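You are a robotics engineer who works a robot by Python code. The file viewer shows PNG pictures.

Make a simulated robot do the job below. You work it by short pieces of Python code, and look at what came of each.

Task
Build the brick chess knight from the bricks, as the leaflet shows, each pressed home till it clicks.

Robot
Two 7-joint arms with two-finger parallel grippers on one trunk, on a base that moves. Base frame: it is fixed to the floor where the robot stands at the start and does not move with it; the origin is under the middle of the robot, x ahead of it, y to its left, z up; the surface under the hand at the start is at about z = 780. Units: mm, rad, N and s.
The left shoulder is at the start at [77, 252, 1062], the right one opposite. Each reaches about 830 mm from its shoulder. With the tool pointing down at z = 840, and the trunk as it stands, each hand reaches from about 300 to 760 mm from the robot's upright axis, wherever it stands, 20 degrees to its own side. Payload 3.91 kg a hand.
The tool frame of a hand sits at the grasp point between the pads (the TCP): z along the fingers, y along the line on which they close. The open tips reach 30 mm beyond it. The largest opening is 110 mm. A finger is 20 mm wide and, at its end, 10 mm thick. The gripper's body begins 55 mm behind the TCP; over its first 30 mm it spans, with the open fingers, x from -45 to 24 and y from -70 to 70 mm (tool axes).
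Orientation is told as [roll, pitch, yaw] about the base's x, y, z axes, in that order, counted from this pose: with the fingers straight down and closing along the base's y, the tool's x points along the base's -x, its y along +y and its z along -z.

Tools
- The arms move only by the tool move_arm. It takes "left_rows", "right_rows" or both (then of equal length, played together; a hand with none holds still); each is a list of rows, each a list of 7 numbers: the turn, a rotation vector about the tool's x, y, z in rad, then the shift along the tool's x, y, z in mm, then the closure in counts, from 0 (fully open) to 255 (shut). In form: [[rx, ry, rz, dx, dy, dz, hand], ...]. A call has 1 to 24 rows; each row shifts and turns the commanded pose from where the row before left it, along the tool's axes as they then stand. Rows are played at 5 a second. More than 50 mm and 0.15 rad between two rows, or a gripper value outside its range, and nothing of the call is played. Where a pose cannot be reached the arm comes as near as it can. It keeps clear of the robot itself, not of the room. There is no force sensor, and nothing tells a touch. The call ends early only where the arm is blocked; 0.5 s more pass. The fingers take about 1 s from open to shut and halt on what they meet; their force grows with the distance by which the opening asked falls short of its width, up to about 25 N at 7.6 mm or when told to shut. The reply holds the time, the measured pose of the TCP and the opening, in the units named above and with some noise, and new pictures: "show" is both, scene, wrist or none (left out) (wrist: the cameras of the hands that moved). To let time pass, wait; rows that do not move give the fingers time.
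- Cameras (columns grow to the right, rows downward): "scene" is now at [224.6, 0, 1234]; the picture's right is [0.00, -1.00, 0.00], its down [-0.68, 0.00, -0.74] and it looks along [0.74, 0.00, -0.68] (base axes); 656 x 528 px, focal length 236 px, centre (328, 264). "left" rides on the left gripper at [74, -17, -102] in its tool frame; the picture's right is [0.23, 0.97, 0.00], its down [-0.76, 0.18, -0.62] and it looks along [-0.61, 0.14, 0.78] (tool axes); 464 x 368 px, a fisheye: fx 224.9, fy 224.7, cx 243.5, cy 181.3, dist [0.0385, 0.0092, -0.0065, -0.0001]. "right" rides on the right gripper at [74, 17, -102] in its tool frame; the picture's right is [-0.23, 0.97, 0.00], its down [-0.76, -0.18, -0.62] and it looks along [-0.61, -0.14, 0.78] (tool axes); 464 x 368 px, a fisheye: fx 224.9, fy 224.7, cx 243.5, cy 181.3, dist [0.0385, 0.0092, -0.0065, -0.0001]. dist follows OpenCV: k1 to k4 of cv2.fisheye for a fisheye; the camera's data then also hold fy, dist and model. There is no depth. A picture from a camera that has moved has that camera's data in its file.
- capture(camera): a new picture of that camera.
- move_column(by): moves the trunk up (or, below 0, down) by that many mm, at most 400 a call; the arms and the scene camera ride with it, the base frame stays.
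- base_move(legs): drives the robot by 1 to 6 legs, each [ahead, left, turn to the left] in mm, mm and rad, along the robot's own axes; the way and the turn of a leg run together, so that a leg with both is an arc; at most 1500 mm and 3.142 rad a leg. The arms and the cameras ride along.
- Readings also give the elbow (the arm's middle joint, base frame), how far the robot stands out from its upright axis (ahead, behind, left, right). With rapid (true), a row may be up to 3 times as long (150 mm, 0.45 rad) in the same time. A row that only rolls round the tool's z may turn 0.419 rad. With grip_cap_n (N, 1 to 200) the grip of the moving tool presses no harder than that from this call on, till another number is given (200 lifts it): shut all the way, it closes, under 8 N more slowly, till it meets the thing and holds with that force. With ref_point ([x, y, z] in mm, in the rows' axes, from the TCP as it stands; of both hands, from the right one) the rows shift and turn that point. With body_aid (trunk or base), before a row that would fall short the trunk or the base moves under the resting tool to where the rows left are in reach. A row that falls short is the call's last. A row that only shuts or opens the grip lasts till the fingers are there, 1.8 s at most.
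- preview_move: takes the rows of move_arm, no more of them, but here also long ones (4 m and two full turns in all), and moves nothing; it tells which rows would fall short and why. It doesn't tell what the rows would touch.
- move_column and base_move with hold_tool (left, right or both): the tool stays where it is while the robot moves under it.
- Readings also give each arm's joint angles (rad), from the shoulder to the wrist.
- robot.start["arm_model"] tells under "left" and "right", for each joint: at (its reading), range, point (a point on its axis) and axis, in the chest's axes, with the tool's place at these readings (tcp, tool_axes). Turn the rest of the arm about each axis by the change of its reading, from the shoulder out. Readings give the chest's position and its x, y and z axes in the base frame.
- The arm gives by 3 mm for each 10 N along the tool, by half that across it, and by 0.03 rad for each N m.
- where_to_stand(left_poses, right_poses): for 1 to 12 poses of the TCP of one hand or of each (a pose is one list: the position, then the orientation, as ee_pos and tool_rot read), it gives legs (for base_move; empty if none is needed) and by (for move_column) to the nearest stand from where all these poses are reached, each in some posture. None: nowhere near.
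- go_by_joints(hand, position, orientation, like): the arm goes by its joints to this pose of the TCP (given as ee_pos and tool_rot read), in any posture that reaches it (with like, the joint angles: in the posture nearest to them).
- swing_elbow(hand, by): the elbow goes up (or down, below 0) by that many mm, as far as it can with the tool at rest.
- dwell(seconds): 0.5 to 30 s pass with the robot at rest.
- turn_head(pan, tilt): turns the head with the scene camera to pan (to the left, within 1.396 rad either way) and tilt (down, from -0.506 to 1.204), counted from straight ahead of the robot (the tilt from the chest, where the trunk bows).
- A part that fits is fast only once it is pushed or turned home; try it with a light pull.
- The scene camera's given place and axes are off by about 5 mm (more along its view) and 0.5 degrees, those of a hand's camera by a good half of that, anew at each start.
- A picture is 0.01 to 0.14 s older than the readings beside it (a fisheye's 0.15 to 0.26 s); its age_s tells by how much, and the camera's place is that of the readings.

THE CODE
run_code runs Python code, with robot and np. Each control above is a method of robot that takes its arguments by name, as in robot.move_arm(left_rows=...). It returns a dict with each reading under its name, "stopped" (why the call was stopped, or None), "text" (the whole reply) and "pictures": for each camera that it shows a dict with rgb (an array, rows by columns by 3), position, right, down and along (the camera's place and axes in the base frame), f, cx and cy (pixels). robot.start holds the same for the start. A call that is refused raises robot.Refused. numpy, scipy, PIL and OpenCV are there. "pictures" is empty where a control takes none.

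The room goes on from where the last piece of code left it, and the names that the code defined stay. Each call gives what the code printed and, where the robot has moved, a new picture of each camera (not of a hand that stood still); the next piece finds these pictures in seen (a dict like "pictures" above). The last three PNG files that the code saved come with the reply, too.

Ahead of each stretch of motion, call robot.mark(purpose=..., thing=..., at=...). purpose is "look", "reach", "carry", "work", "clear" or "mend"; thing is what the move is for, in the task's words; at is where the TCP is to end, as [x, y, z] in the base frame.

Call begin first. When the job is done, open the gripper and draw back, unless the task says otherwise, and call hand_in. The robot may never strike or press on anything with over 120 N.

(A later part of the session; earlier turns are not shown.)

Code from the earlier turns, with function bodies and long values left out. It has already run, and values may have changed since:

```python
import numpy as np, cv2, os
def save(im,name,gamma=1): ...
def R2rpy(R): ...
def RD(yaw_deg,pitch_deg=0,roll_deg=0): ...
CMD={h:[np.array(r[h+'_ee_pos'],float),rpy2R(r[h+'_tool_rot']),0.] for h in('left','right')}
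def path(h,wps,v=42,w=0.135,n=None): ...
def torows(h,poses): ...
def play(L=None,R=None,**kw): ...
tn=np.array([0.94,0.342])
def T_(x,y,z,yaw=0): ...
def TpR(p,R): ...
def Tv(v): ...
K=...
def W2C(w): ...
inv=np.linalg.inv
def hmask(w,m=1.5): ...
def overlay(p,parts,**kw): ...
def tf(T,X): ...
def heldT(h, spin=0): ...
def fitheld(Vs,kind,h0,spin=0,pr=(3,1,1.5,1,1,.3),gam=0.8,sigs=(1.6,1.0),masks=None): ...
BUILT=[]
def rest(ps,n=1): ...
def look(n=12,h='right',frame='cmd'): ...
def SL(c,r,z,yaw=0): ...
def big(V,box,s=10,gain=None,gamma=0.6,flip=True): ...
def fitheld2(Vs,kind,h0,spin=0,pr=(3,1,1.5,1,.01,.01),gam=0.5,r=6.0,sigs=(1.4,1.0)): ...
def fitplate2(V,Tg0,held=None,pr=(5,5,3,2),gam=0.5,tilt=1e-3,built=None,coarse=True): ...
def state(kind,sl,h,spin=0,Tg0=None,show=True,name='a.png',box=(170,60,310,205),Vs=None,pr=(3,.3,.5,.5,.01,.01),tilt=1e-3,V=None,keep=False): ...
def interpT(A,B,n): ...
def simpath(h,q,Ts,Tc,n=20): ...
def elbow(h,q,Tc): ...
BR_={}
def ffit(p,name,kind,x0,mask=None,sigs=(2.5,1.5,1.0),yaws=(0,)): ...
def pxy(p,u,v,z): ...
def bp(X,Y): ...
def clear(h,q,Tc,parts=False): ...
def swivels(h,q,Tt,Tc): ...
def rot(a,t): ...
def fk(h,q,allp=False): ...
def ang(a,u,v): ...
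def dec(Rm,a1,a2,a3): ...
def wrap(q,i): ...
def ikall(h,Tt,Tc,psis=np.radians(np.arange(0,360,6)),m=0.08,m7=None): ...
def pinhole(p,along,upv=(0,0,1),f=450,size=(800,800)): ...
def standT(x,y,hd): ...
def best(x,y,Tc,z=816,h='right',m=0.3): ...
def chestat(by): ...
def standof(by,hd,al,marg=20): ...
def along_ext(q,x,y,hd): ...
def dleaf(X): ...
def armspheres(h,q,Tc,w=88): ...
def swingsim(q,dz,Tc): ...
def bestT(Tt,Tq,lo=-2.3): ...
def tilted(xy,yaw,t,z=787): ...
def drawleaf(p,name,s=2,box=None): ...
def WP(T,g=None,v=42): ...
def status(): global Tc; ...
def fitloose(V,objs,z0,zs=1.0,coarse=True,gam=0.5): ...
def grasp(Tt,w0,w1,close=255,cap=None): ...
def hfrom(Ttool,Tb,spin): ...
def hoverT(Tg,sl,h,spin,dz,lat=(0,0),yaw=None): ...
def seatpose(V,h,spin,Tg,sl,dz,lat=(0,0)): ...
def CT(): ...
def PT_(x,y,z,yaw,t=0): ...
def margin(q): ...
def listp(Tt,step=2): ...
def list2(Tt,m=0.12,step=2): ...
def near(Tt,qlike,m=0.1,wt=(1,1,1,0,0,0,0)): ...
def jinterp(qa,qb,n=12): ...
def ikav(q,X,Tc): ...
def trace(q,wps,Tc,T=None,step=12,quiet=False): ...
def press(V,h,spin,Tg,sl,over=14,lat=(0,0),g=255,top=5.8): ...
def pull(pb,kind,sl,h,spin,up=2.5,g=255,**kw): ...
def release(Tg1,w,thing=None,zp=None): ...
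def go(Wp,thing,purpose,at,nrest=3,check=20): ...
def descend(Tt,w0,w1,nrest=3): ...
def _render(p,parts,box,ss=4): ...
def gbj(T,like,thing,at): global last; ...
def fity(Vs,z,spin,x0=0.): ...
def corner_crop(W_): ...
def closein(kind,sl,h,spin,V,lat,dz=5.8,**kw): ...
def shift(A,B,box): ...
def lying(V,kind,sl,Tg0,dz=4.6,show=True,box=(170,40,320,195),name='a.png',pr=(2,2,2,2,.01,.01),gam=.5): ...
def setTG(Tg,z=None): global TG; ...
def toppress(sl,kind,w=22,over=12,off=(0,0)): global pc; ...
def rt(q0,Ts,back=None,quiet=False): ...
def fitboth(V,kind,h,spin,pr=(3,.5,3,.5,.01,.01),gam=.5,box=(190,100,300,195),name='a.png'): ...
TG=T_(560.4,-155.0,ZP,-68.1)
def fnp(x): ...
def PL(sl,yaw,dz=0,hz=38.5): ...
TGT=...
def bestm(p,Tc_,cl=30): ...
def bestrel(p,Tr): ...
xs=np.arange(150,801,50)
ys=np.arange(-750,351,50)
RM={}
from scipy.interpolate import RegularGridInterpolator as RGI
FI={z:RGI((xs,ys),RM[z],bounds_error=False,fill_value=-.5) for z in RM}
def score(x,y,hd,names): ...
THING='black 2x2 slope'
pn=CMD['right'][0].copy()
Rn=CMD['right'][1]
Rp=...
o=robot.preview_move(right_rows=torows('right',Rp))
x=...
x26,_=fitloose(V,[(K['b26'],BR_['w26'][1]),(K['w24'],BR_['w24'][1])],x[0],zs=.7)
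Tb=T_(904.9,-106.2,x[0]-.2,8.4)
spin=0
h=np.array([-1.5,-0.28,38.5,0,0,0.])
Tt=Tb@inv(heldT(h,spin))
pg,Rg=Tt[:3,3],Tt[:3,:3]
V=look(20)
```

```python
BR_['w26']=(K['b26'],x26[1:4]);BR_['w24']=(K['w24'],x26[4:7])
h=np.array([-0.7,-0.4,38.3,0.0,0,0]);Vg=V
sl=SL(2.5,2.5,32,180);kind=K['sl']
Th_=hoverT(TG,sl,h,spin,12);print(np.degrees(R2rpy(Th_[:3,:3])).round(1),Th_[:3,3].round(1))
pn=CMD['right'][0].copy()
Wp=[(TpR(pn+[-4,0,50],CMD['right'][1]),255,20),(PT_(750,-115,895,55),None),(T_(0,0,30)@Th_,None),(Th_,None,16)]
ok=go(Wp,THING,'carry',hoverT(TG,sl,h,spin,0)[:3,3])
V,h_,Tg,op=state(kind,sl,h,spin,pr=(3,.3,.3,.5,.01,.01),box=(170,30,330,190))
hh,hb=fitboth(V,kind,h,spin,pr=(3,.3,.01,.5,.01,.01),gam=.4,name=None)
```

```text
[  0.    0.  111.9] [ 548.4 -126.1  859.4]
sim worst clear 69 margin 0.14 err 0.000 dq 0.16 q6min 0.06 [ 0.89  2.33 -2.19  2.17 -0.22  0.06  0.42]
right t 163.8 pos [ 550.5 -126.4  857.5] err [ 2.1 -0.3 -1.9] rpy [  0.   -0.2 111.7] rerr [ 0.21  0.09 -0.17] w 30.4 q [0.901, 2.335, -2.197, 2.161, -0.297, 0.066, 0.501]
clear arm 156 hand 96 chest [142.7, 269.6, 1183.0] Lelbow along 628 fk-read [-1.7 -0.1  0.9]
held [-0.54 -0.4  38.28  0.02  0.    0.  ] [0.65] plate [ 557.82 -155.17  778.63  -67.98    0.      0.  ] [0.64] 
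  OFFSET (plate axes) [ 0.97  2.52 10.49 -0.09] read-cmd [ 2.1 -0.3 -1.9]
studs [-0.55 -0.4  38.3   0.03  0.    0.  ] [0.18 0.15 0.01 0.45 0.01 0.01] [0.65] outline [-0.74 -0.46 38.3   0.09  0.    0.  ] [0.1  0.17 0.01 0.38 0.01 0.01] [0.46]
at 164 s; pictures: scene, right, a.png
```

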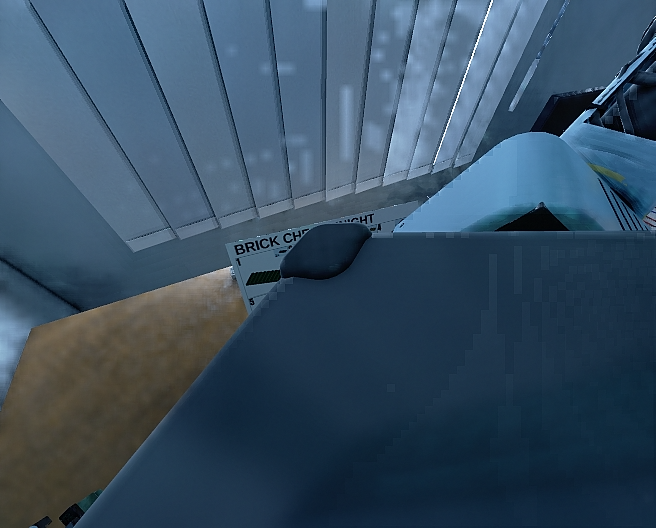

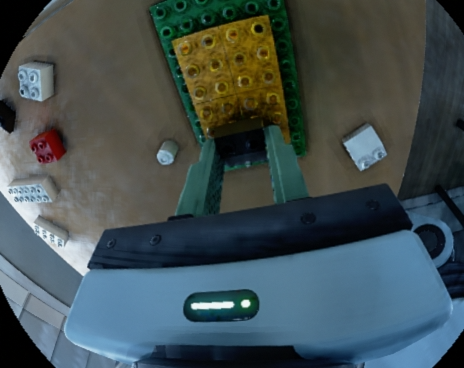

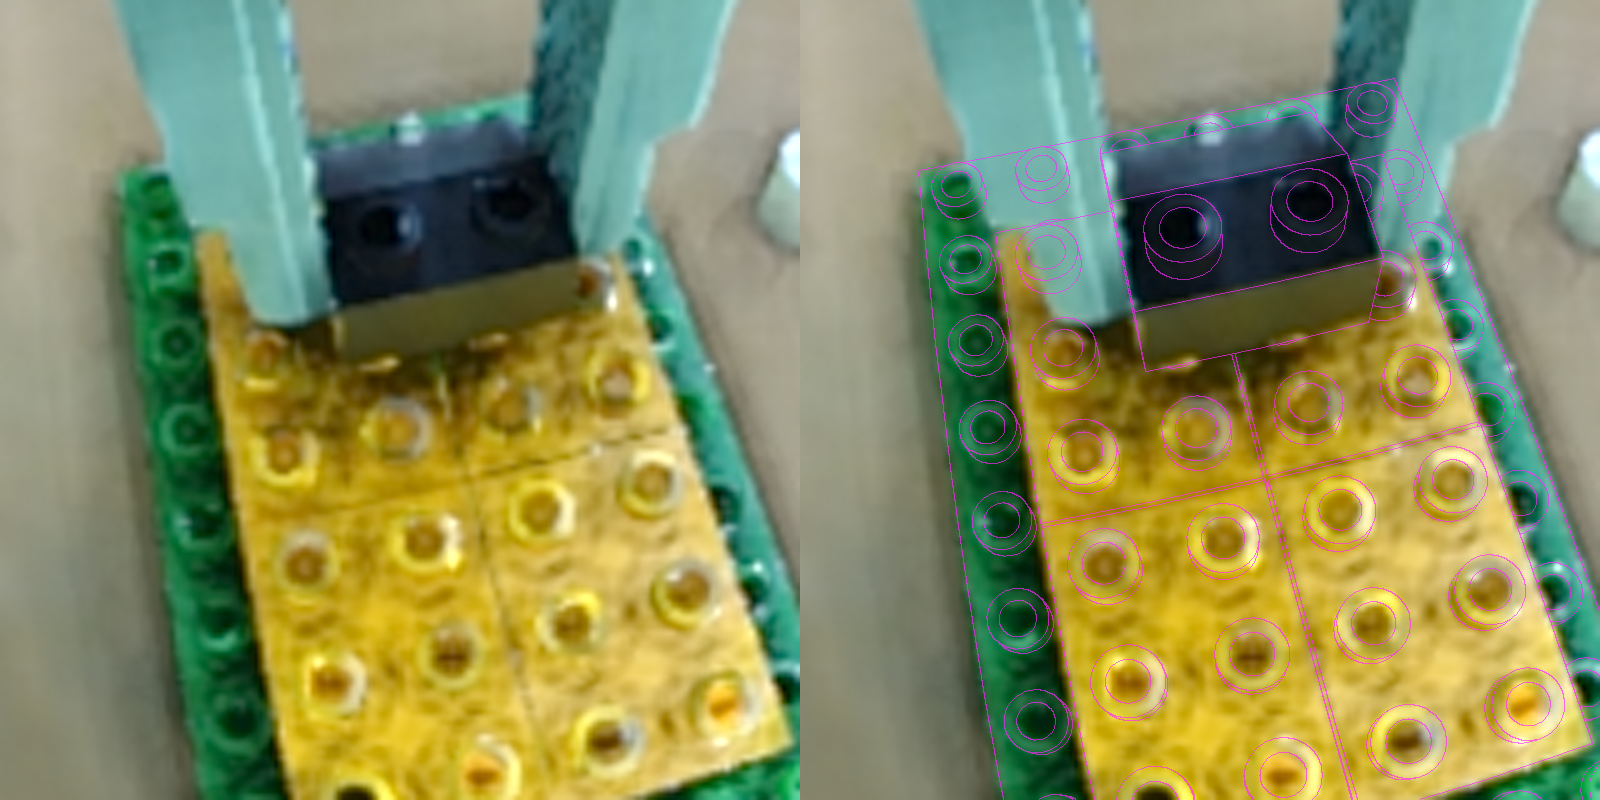

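```python
h=np.array([-0.62,-0.38,38.3,0.05,0,0])
ZP=778.3;print(setTG(Tg))
pa,Ra=seatpose(V,h,spin,TG,sl,8,(0,0));pb,_=seatpose(V,h,spin,TG,sl,5.4,(0,0))
play(R=rest([(pa,Ra,255),(pb,Ra,255)],3))
V,h_,Tg,op=state(kind,sl,h,spin,keep=True,box=(170,30,330,190))
```

```text
[ 557.81 -155.08  778.3   -67.98]
right t 164.9 pos [ 545.1 -127.3  853.4] err [-0.6 -1.2 -0.6] rpy [  0.   -0.1 112.2] rerr [0.11 0.04 0.22] w 30.4 q [0.922, 2.325, -2.22, 2.161, -0.305, 0.052, 0.49]
held [-0.62 -0.38 38.3   0.05  0.    0.  ] None plate [ 558.88 -154.46  778.04  -68.44   -0.      0.  ] [0.62] 
  OFFSET (plate axes) [ 0.19 -1.47  5.66  0.46] read-cmd [-0.6 -1.2 -0.6]
at 165 s; pictures: scene, right, a.png
```

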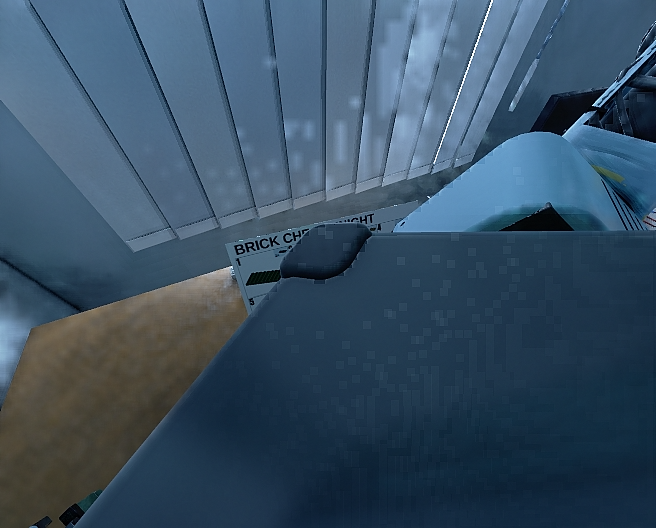

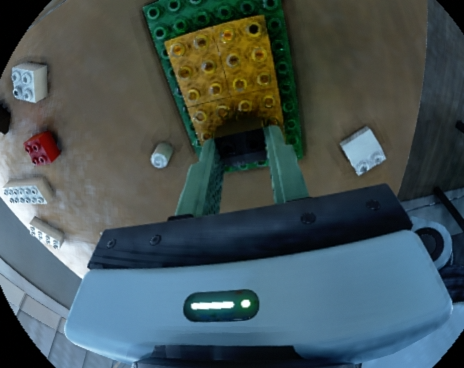

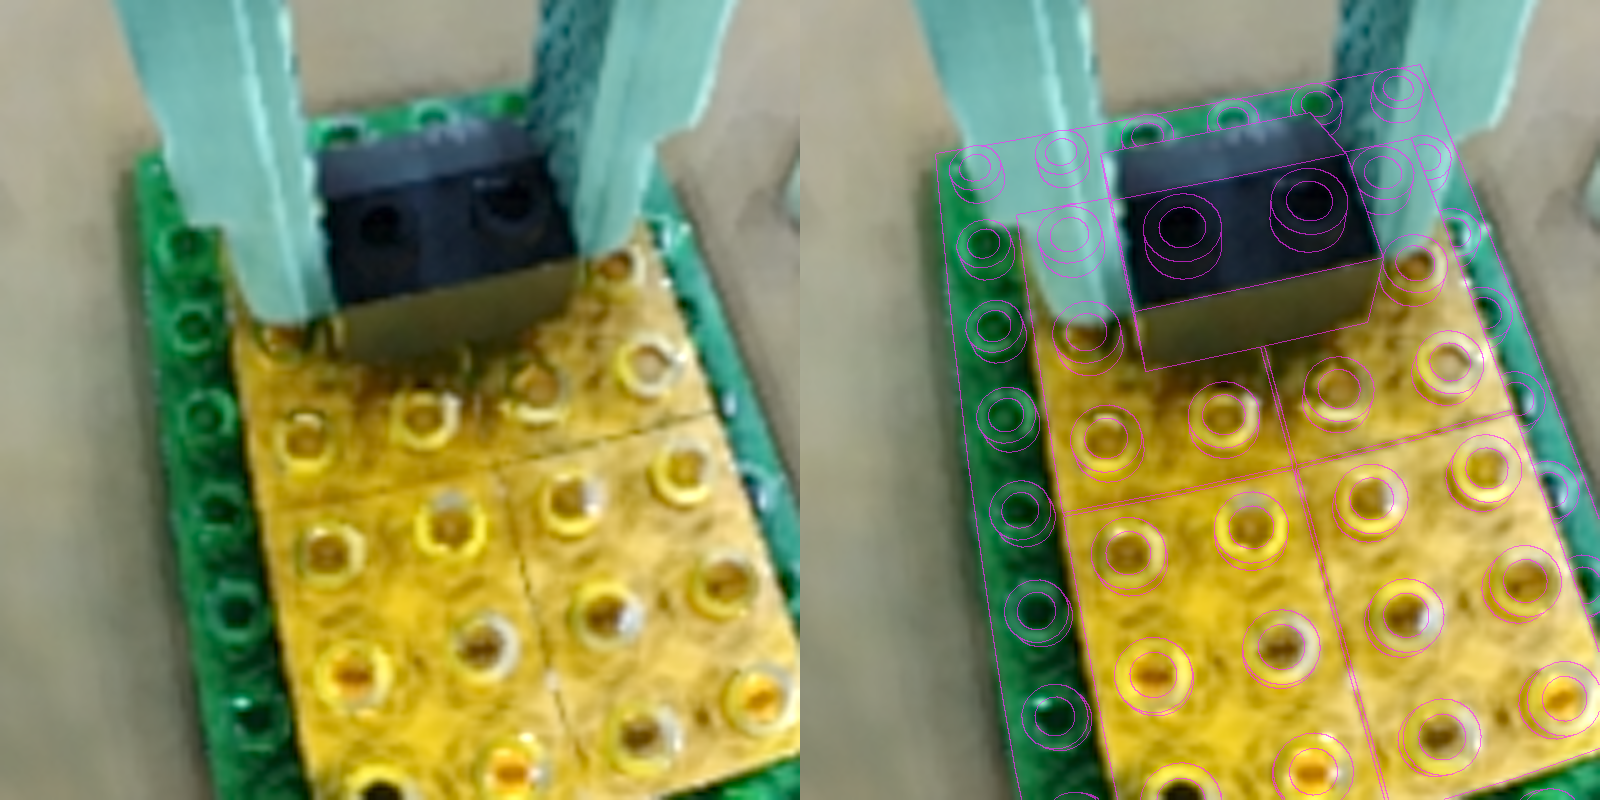

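```python
def nudge(op,gain=.85,dz=None,yawgain=.6,tgt=(0,0),n=3,**kw):
    global V,Tg
    C=CT();c=tf(C,h[:3])
    d=TG[:3,:2]@((np.array(tgt)-op[:2])*gain);d[2]=0 if dz is None else dz-op[2]
    Tn=T_(*(c+d))@T_(0,0,0,-op[3]*yawgain)@T_(*(-c))@C
    play(R=rest([(Tn[:3,3],Tn[:3,:3],255)],n))
    V,h_,Tg,op=state(kind,sl,h,spin,keep=True,box=BOX,**kw);return op
BOX=(170,30,330,190)
op=nudge(op,dz=5.0)
```

```text
right t 165.8 pos [ 545.8 -125.   852.9] err [-1.   0.5 -0.4] rpy [ -0.1  -0.2 111.7] rerr [ 0.23  0.03 -0.02] w 30.4 q [0.916, 2.323, -2.215, 2.161, -0.298, 0.051, 0.497]
held [-0.62 -0.38 38.3   0.05  0.    0.  ] None plate [ 558.92 -154.83  777.91  -68.22   -0.      0.  ] [0.6] 
  OFFSET (plate axes) [-0.34 -0.    5.13 -0.04] read-cmd [-1.   0.5 -0.4]
at 166 s; pictures: scene, a.png
```

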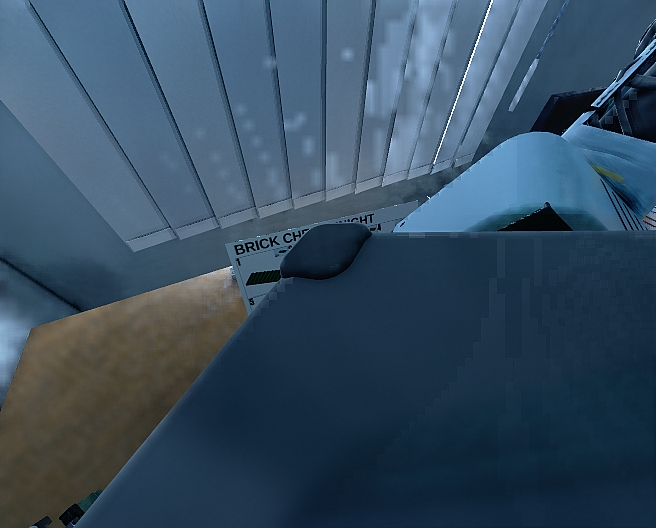

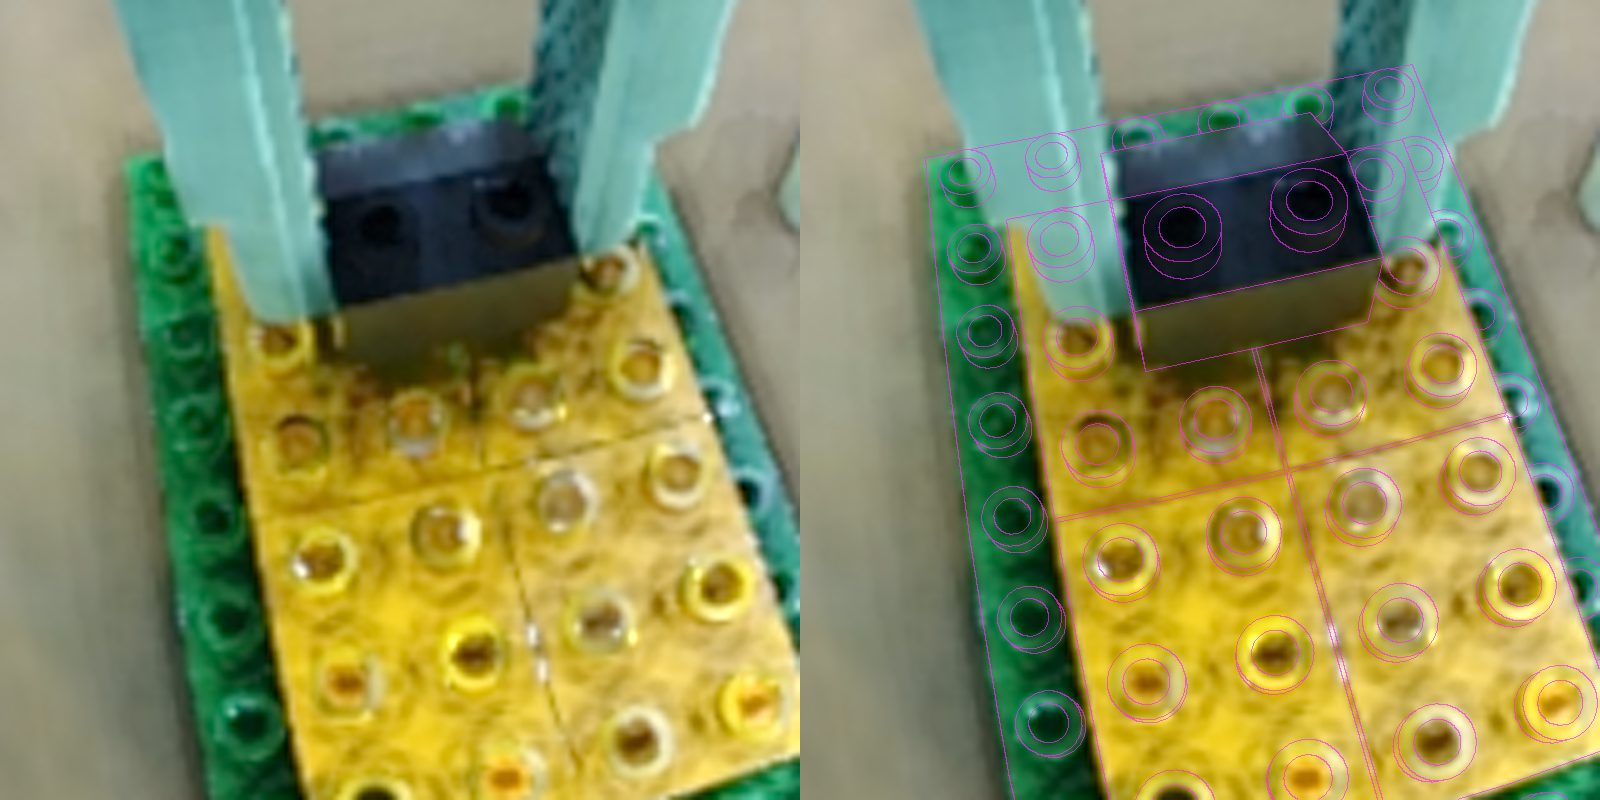

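```python
def pressdown(op,over,gain=.6,tgt=(0,0),n=3,**kw):
    global V,Tg,pb
    C=CT();d=TG[:3,:2]@((np.array(tgt)-op[:2])*gain);d[2]=0;Rn=C[:3,:3]
    pb=C[:3,3]+d-[0,0,op[2]]
    robot.mark(purpose="work",thing=THING,at=[float(v) for v in pb])
    zs=[z for z in (4.2,2.8) if z<op[2]-.3]+list(np.linspace(2.8,-over,int(np.ceil((2.8+over)/3.6))+1)[1:])
    play(R=rest([(pb+[0,0,z],Rn,255) for z in zs],n))
    V,h_,Tg,op=state(kind,sl,h,spin,keep=True,box=BOX,**kw)
    hh,hb=fitboth(V,kind,h,spin,pr=(3,.3,1.5,.5,.01,.01),gam=.4,name=None);print('w',V['w'])
    return op
Vs=V
op=pressdown(op,10)
print(shift(Vs,V,(215,125,268,165)))
```

```text
right t 167.7 pos [ 546.3 -126.   847.2] err [-0.6 -0.3  9. ] rpy [ -0.1   0.  111.6] rerr [ 0.02 -0.05 -0.08] w 30.5 q [0.935, 2.306, -2.231, 2.147, -0.297, 0.042, 0.494]
held [-0.62 -0.38 38.3   0.05  0.    0.  ] None plate [ 558.91 -154.38  767.79  -68.06   -0.      0.  ] [0.63] 
  OFFSET (plate axes) [ 0.28 -0.07  0.12 -0.2 ] read-cmd [-0.6 -0.3  9. ]
studs [-0.61 -0.43 37.99  0.27 -0.    0.  ] [0.57 0.16 1.02 0.43 0.01 0.01] [0.72] outline [-0.73 -0.34 38.19  0.42  0.    0.  ] [0.38 0.17 0.75 0.4  0.01 0.01] [0.43]
w 30.5
(array([0.2 , 0.12]), 0.87)
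at 168 s; pictures: scene, right, a.png
```

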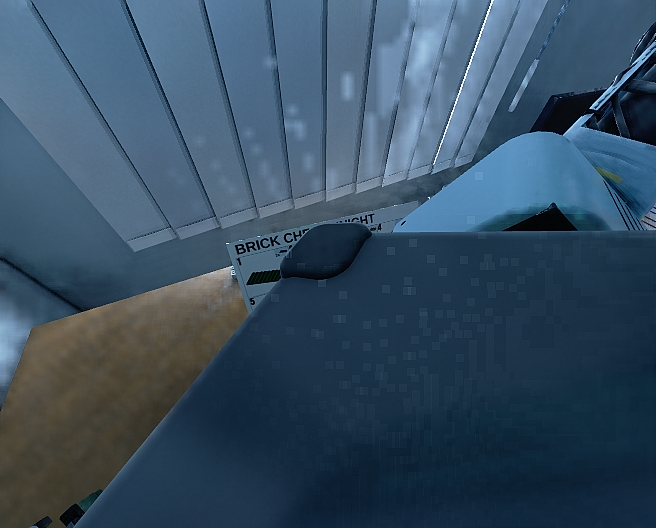

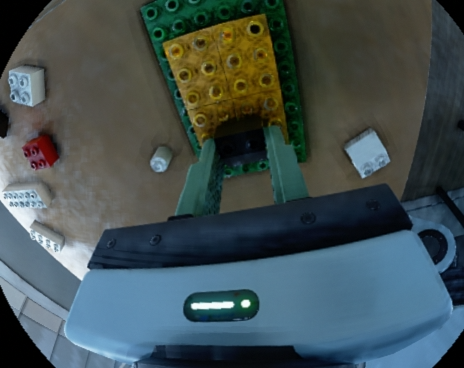

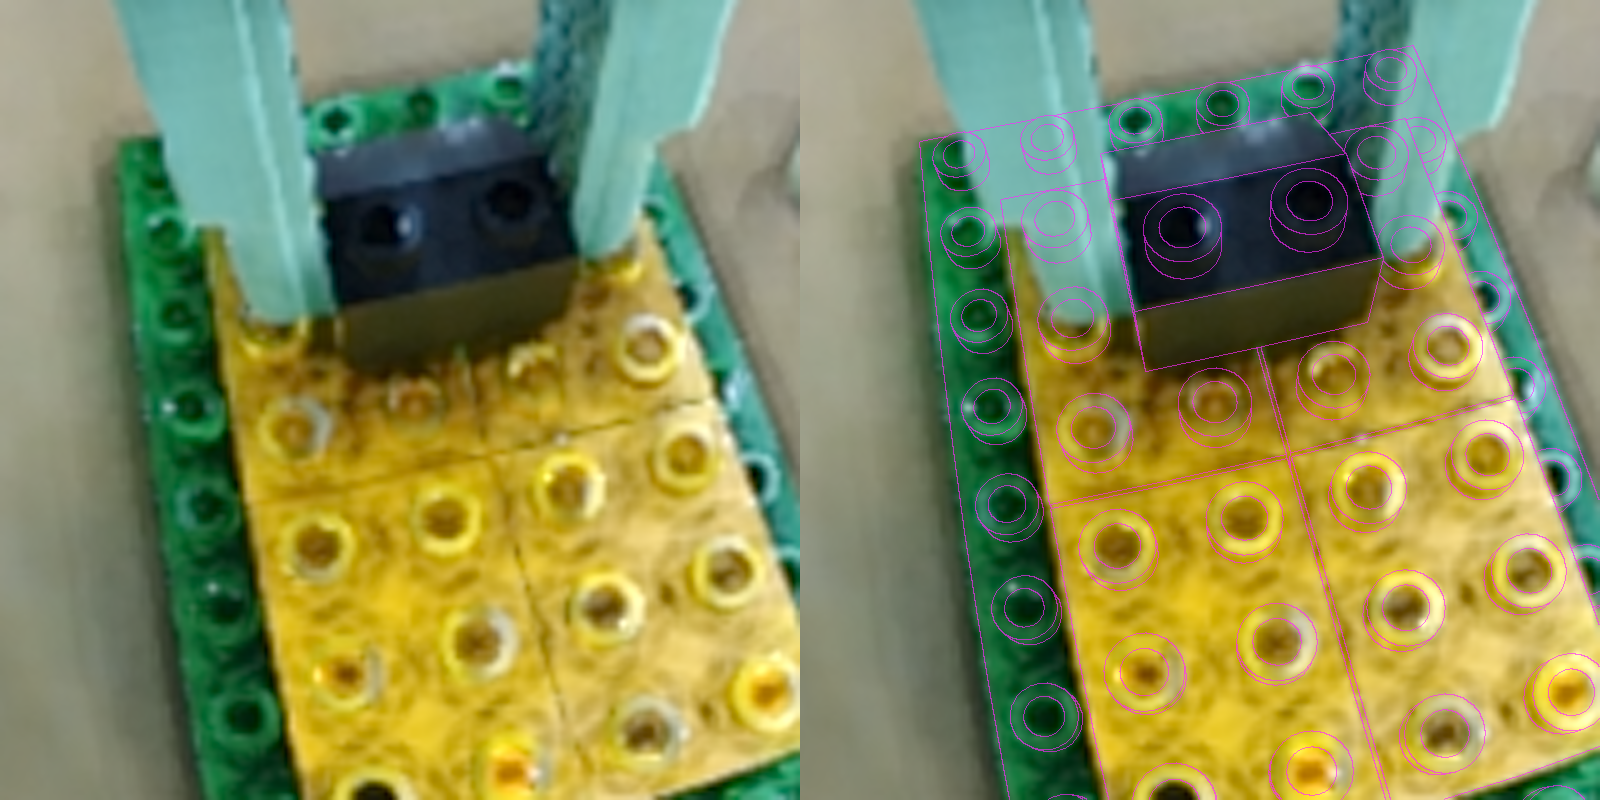

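```python
def lightpull(up=2.2,**kw):
    global V,Tg
    Rn=CMD['right'][1];z0=CMD['right'][0][2]-pb[2]
    play(R=rest([(pb+[0,0,z0/2],Rn,255),(pb,Rn,255),(pb+[0,0,up],Rn,255)],3),quiet=True)
    V,h_,Tg,op=state(kind,sl,h,spin,keep=True,box=BOX,**kw);print('build lifted by',round(Tg[2,3]-ZP,1));return op
ZP=777.9
op=lightpull()
```

```text
held [-0.62 -0.38 38.3   0.05  0.    0.  ] None plate [ 558.81 -154.48  781.19  -68.05   -0.      0.  ] [0.62] 
  OFFSET (plate axes) [ 0.23  0.06 -1.08 -0.2 ] read-cmd [-0.1  0.8 -0.2]
build lifted by 3.3
at 169 s; pictures: scene, a.png
```

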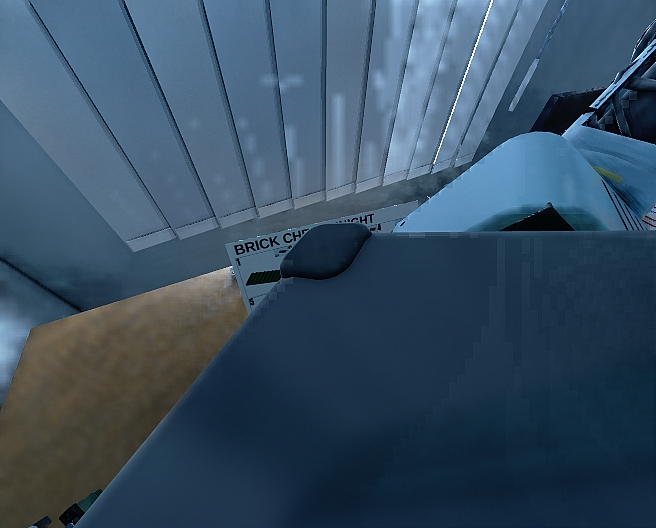

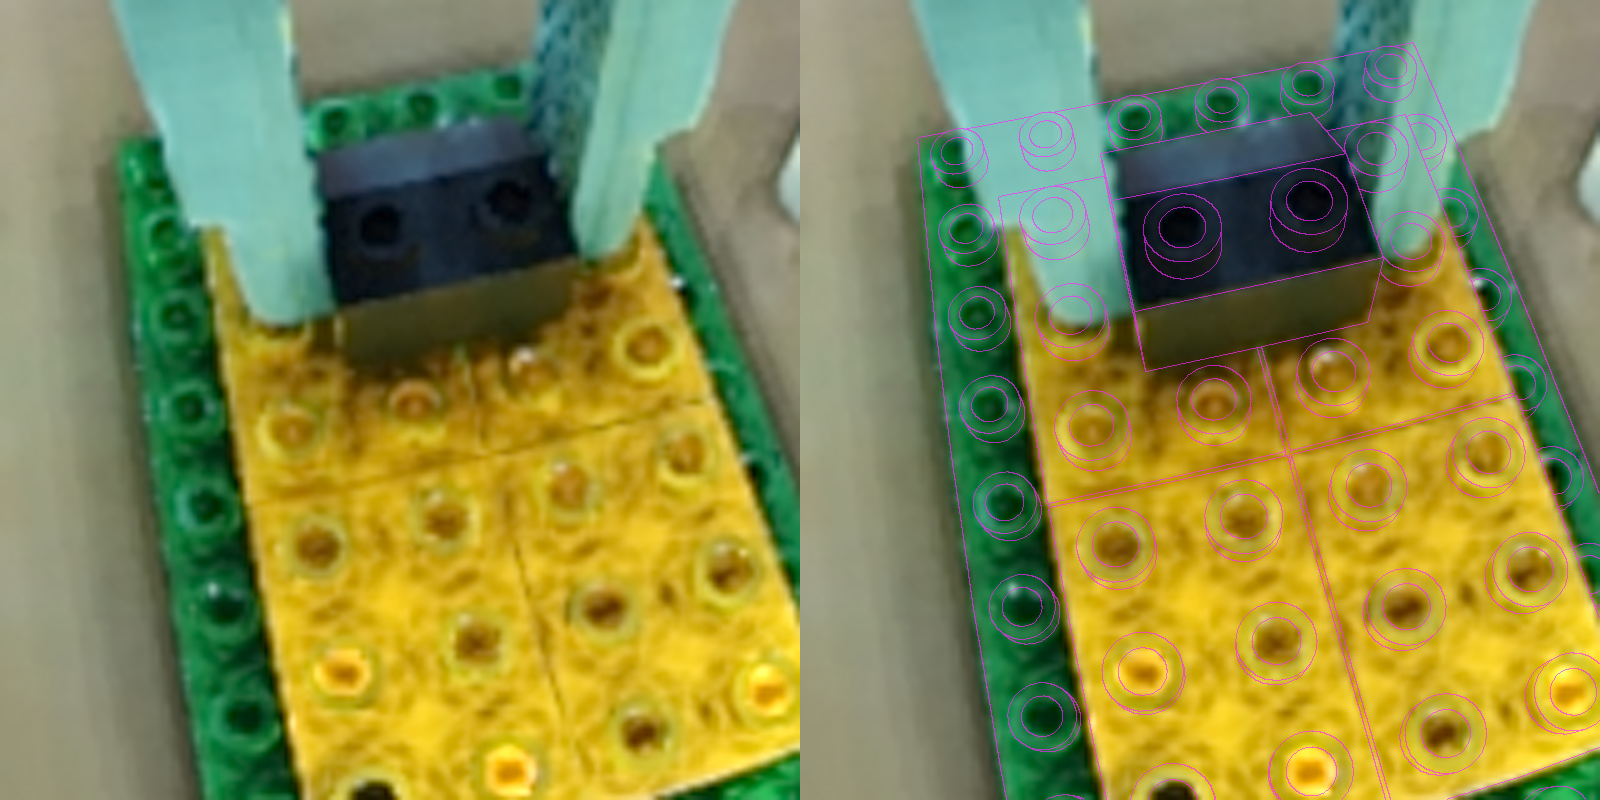

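```python
def letgo(w=42):
    Rn=CMD['right'][1];p=pb-[0,0,.2]
    robot.mark(purpose="clear",thing=THING,at=[float(p[0]),float(p[1]),float(p[2]+40)])
    play(R=[(p,Rn,255),(p,Rn,W2C(w))],quiet=True);return p,Rn
Vk=V
BUILT.append(('ks2',kind,sl.copy()));TG=T_(558.85,-154.45,ZP,-68.05)
pn,Rn=letgo()
THING='white 2x4 brick'
ok=go([(TpR(pn+[0,0,35],Rn),W2C(44),20),(PT_(760,-70,900,135),W2C(48)),(PT_(855,99,862,152),None)],THING,'reach',[855,99,816])
V=look(20);d=V['read'][:3,3]-V['cmd'][:3,3]
x,ims=fitloose(V,[(K['w24'],BR_['w24'][1])],777.1-d[2],zs=1.2)
save(ims[0],'a.png')
```

```text
sim worst clear 52 margin 0.16 err 0.000 dq 0.06 q6min 0.07 [-0.06  2.06 -0.71  1.51 -0.58  0.6   0.8 ]
right t 173.1 pos [851.1 100.1 862.4] err [-3.9  1.1  0.4] rpy [  0.1  -0.1 152. ] rerr [-0.05  0.15  0.01] w 46.5 q [0.002, 2.033, -0.714, 1.518, -0.682, 0.63, 0.871]
clear arm 62 hand 121 chest [143.5, 271.2, 1182.2] Lelbow along 629 fk-read [ 2.2  2.1 -0.9]
outline [[854.9, 96.5, -28.3]] | studs z 776.90(0.72) [[854.88, 96.57, -30.08]] [0.61]
at 173 s; pictures: scene, right, a.png
```

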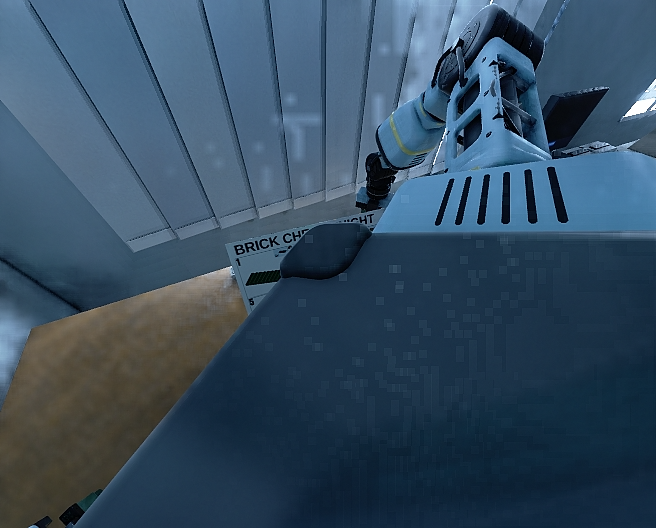

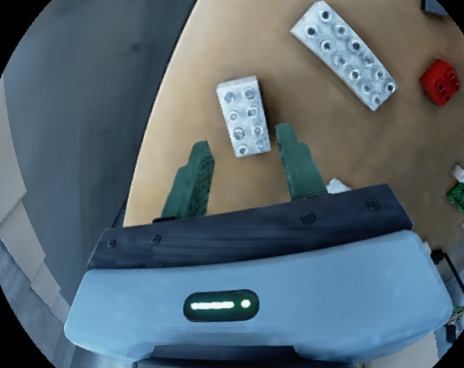

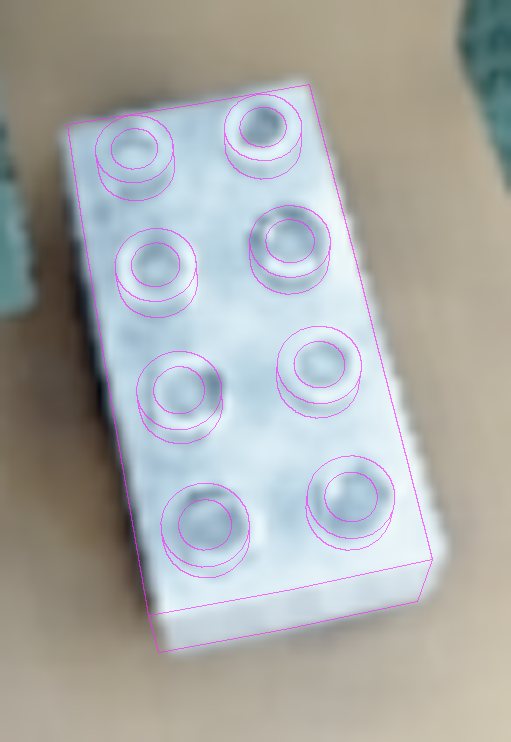

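```python
def pick(kind_,xyz_yaw,h0,yawnear,w0=44,w1=41,fix=True):
    """descend on a loose brick and close; h0 = wanted pose in the hand"""
    global V,h,kind,Vg
    kind=kind_;h=np.array(h0,float);Tb=T_(*xyz_yaw);Tt=Tb@inv(heldT(h,spin))
    if fix and Tt[:3,1]@RD(yawnear)[:,1]<0: Tt=Tb@T_(0,0,0,180)@inv(heldT(h,spin))
    assert Tt[:3,1]@RD(yawnear)[:,1]>.9
    robot.mark(purpose='reach',thing=THING,at=[float(v) for v in Tt[:3,3]])
    descend(Tt,w0,w1,nrest=1)
    play(R=[(Tt[:3,3],Tt[:3,:3],255)]*3)
    V=Vg=look(20);status()
    return fitboth(V,kind,h,spin,pr=(3,.5,2,.5,.01,.01),gam=.6,box=(180,80,310,205))
spin=0
hh,hb=pick(K['w24'],(854.9,96.5,777.0,-28.4),[0,-.3,38.5,0,0,0],152)
```

```text
right t 174.2 pos [853.5  95.9 815.4] err [-1.3 -0.3 -0.1] rpy [ -0.1   0.  151.5] rerr [ 0.05 -0.03 -0.05] w 40.7 q [-0.15, 1.927, -0.586, 1.443, -0.752, 0.588, 0.904]
right t 175.2 pos [853.1  95.6 814.4] err [-1.7 -0.6 -1.1] rpy [ -0.1   0.1 151.5] rerr [-0.   -0.13 -0.05] w 30.5 q [-0.148, 1.929, -0.588, 1.445, -0.75, 0.588, 0.902]
clear arm 37 hand 119 chest [143.4, 271.1, 1182.2] Lelbow along 629 fk-read [1.3 1.4 0.4]
studs [-1.22 -0.01 41.1  -0.32  0.   -0.  ] [0.44 0.16 0.68 0.27 0.01 0.01] [0.35] outline [-2.15 -0.78 38.57  0.04 -0.   -0.  ] [0.1  0.06 0.19 0.12 0.01 0.01] [0.74]
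at 175 s; pictures: scene, right, a.png
```

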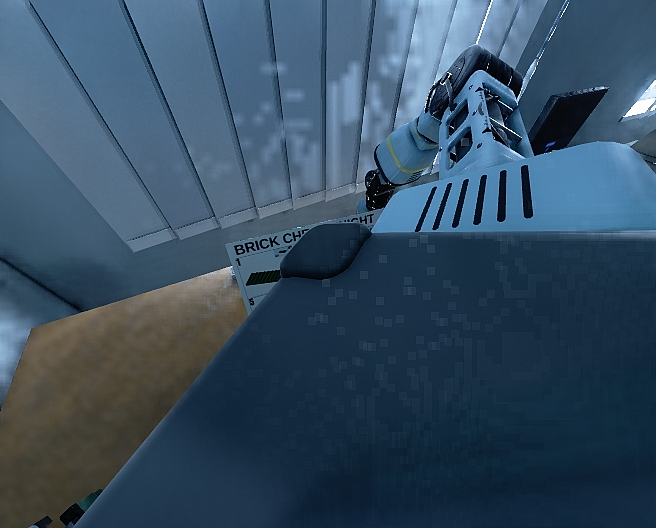

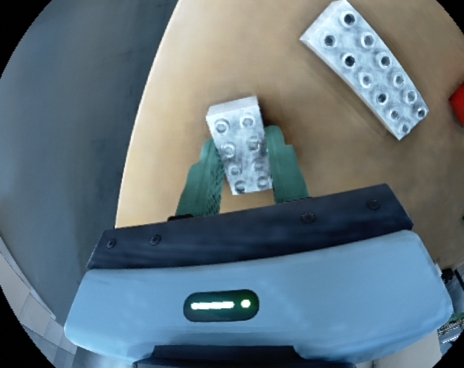

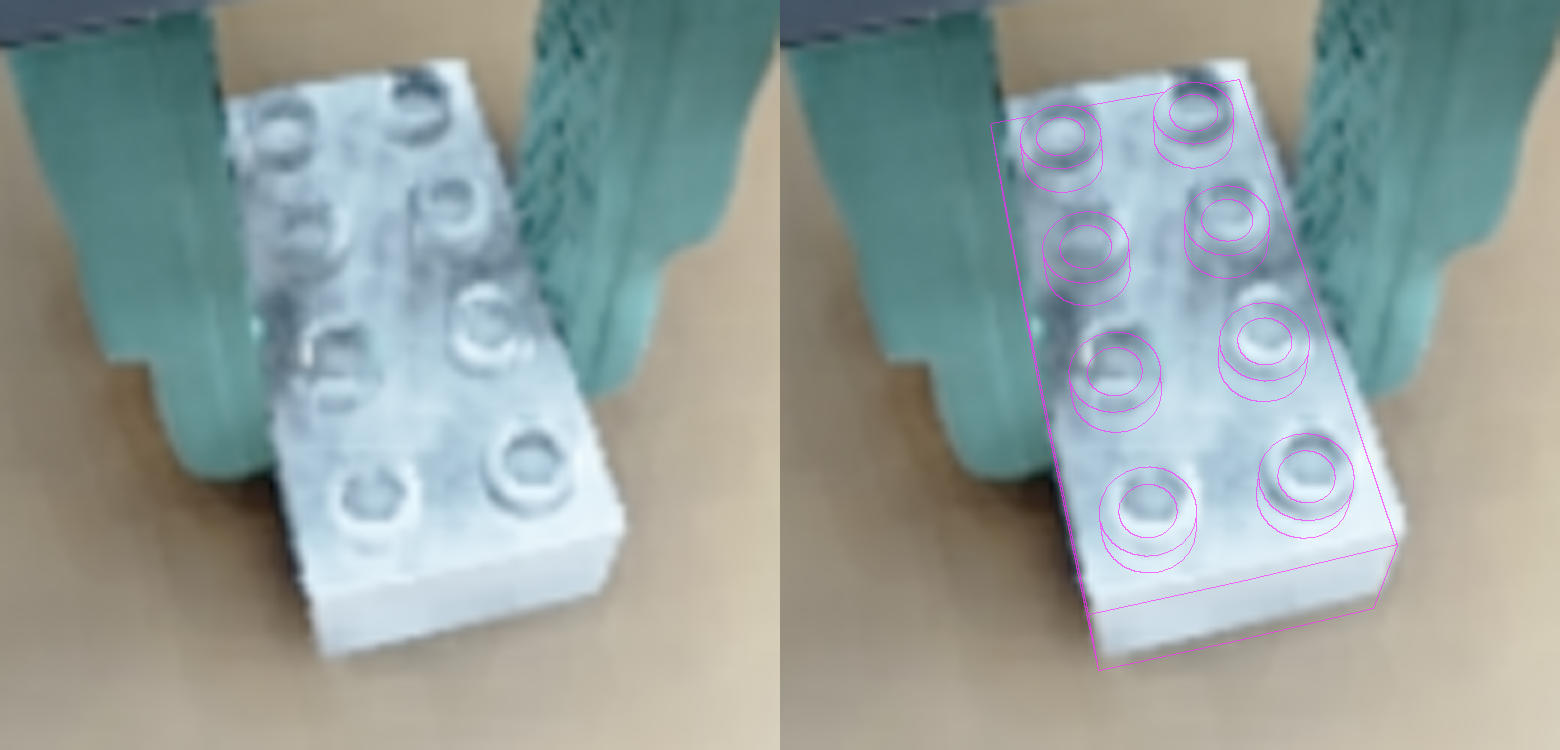

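```python
h=np.array([-2.15,-0.4,38.5,0.05,0,0])
sl=SL(5.5,2.5,32,0)
Th_=hoverT(TG,sl,h,spin,12,(5,0),yaw=112)
pn=CMD['right'][0].copy()
Wp=[(TpR(pn+[0,0,45],CMD['right'][1]),255,24),(PT_(760,-70,905,135),None),(T_(0,0,34)@Th_,None),(Th_,None,18)]
ok=go(Wp,THING,'carry',hoverT(TG,sl,h,spin,0,yaw=112)[:3,3])
BOX=(170,40,330,200)
V,h_,Tg,op=state(kind,sl,h,spin,keep=True,box=BOX)
hh,hb=fitboth(V,kind,h,spin,pr=(3,.5,1.5,.5,.01,.01),gam=.6,box=(180,80,310,205),name='b.png')
```

```text
sim worst clear 44 margin 0.15 err 0.000 dq 0.09 q6min 0.22 [ 0.96  2.33 -2.26  1.97 -0.1   0.22  0.26]
right t 178.9 pos [ 566.2 -176.3  861.4] err [-0.9 -0.2  1. ] rpy [ -0.2  -0.1 111.8] rerr [ 0.12 -0.14 -0.06] w 30.5 q [0.998, 2.349, -2.264, 1.981, -0.269, 0.215, 0.414]
clear arm 189 hand 140 chest [143.5, 271.0, 1182.2] Lelbow along 629 fk-read [ 0.2  1.9 -2.5]
held [-2.15 -0.4  38.5   0.05  0.    0.  ] None plate [ 559.71 -155.09  777.24  -68.16   -0.     -0.  ] [0.73] 
  OFFSET (plate axes) [ 4.08 -0.51 12.66  0.11] read-cmd [-0.9 -0.2  1. ]
studs [-0.1  -0.11 35.74  0.03 -0.    0.  ] [0.25 0.1  0.4  0.18 0.01 0.01] [0.63] outline [-0.94 -0.28 36.65 -0.15 -0.   -0.  ] [0.09 0.07 0.21 0.13 0.01 0.01] [0.8]
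at 179 s; pictures: scene, right, a.png, b.png
```

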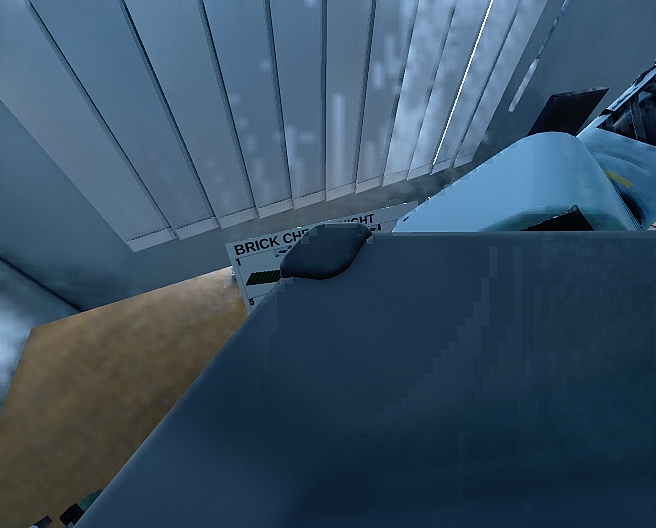

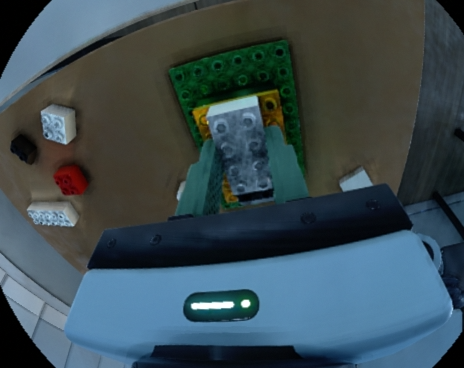

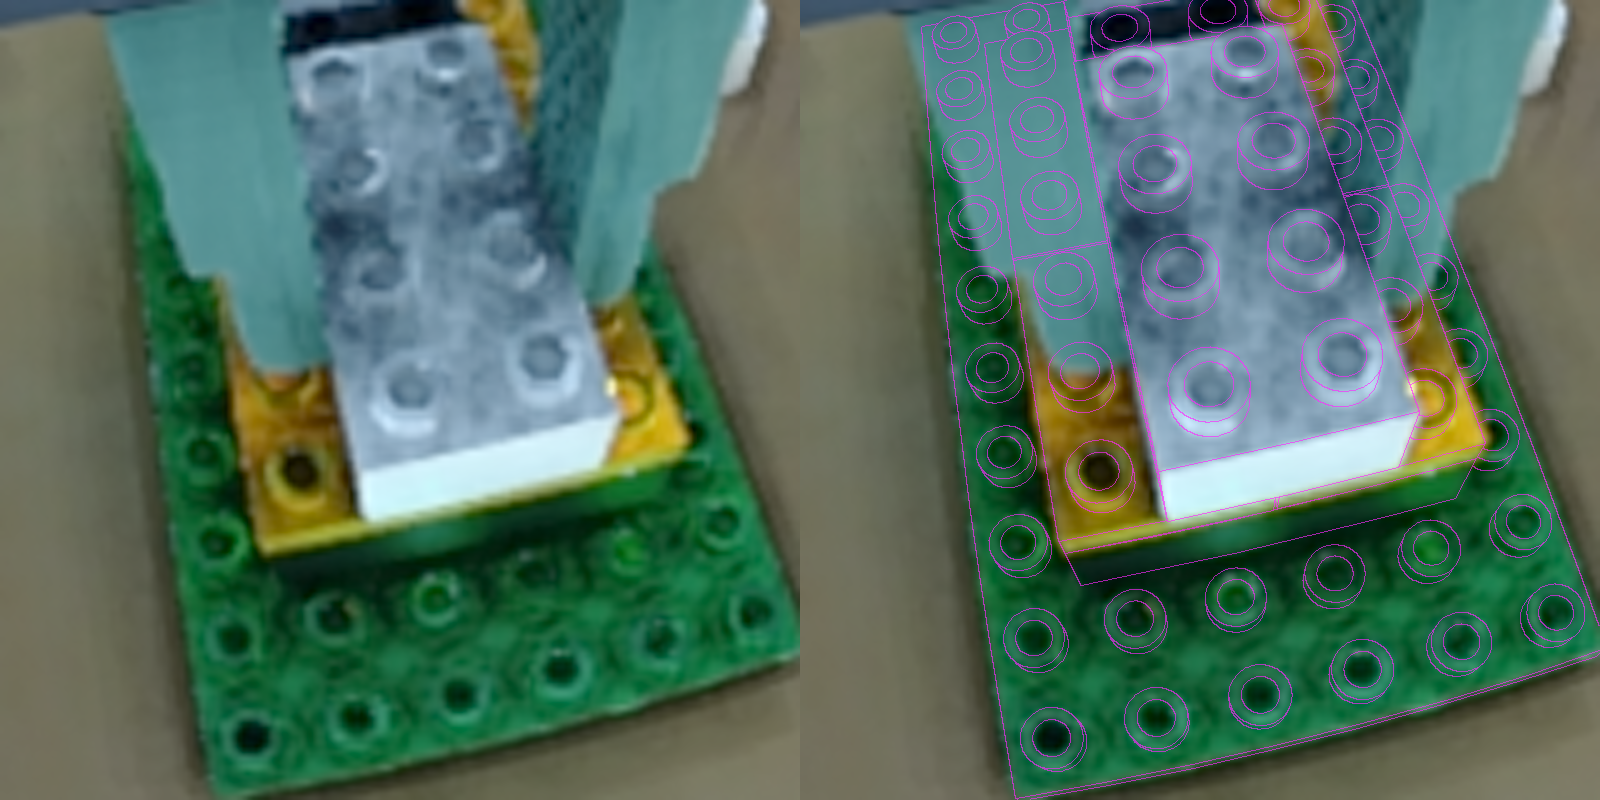

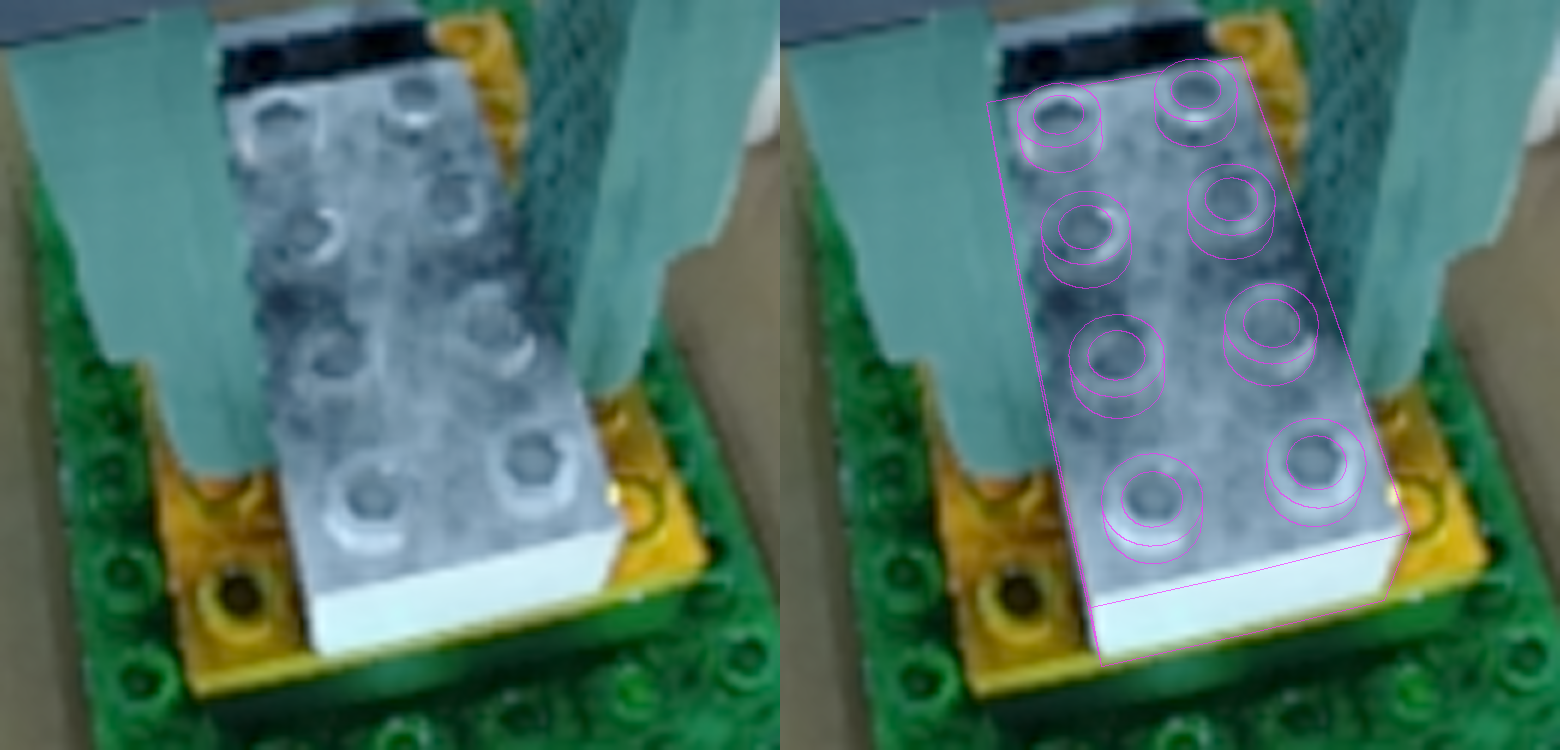

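```python
Vw=look(30)
for gam in (.7,1.0,1.6,2.2):
    for W_ in (Vg,Vw):
        hb,sdb,qb=fitheld([W_],kind,h,spin,pr=(3,1,3,.5,.01,.01),gam=gam,masks=[hmask(W_['w'],m=1.0)],sigs=(1.4,1.0))
        print(gam,hb[:4].round(2),qb,end=' | ')
    print()
for gam in (.5,1.0):
    x,ims=fitloose(Vg,[(K['b26'],BR_['w26'][1])],777.2,zs=3,gam=gam);print('h z by table',Vg['cmd'][2,3]-x[0])
```

```text
0.7 [-2.08 -0.78 38.49  0.04] [0.73] | 0.7 [-0.9  -0.29 36.6  -0.23] [0.81] | 
1.0 [-2.27 -0.84 38.76  0.01] [0.74] | 1.0 [-1.18 -0.32 37.01 -0.22] [0.83] | 
1.6 [-2.16 -0.75 38.62  0.06] [0.74] | 1.6 [-1.65 -0.39 37.78 -0.24] [0.87] | 
2.2 [-2.14 -0.7  38.73  0.15] [0.71] | 2.2 [-2.01 -0.43 38.57 -0.05] [0.9] | 
outline [[842.1, -0.5, 12.5]] | studs z 776.91(0.14) [[842.06, -0.61, 12.48]] [0.87]
h z by table 38.59093587491725
outline [[842.1, -0.5, 12.5]] | studs z 777.00(0.14) [[842.11, -0.57, 12.47]] [0.87]
h z by table 38.49971575092661
at 179 s; pictures: none, as the robot has not moved
```

```python
h=np.array([-2.05,-0.42,38.55,0.0,0,0])
def fitboth(V,kind,h,spin,pr=(3,.5,2,.5,.01,.01),gam=.5,box=(180,80,310,205),name='a.png'):
    hb,sdb,qb=fitheld([V],kind,h,spin,pr=pr,gam=2.2,masks=[hmask(V['w'],m=.8)],sigs=(2.0,1.4,1.0))
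    hh,sd,q=fitheld2([V],kind,hb,spin,pr=pr,gam=gam,sigs=(1.0,))
    print('studs',hh[:4].round(2),sd[:4].round(2),q,'outline',hb[:4].round(2),sdb[:4].round(2),qb)
    if name: save(overlay(V,[('H',kind,V['tool']@heldT(hb,spin))],s=6,box=box),name)
    return hh,hb
def lower(dz=5.4,lat=(0,0),mid=8,**kw):
    global V,Tg
    pa,Ra=seatpose(V,h,spin,TG,sl,mid,lat);pb_,_=seatpose(V,h,spin,TG,sl,dz,lat)
    play(R=rest([(pa,Ra,255),(pb_,Ra,255)],3))
    V,h_,Tg,op=state(kind,sl,h,spin,keep=True,box=BOX,**kw);return op
ZP=777.4;print(setTG(Tg))
op=lower(5.4,(.4,0))
for gam in (1.0,2.2): print(fitplate2(V,TG,('H',kind,V['tool']@heldT(h,spin)),gam=gam)[1].round(2))
```

```text
[ 559.72 -155.19  777.4   -68.16]
right t 180.0 pos [ 565.6 -171.4  851.1] err [-0.6  1.1 -2.2] rpy [ -0.2  -0.1 112. ] rerr [ 0.12 -0.14  0.11] w 30.5 q [1.009, 2.332, -2.274, 1.983, -0.267, 0.195, 0.415]
held [-2.05 -0.42 38.55  0.    0.    0.  ] None plate [ 559.05 -154.22  777.49  -68.19   -0.      0.  ] [0.67] 
  OFFSET (plate axes) [1.55 0.27 5.31 0.04] read-cmd [-0.6  1.1 -2.2]
[ 559.09 -154.25  777.67  -68.21   -0.      0.  ]
[ 559.13 -154.19  777.79  -68.29   -0.     -0.  ]
at 180 s; pictures: scene, right, a.png
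```

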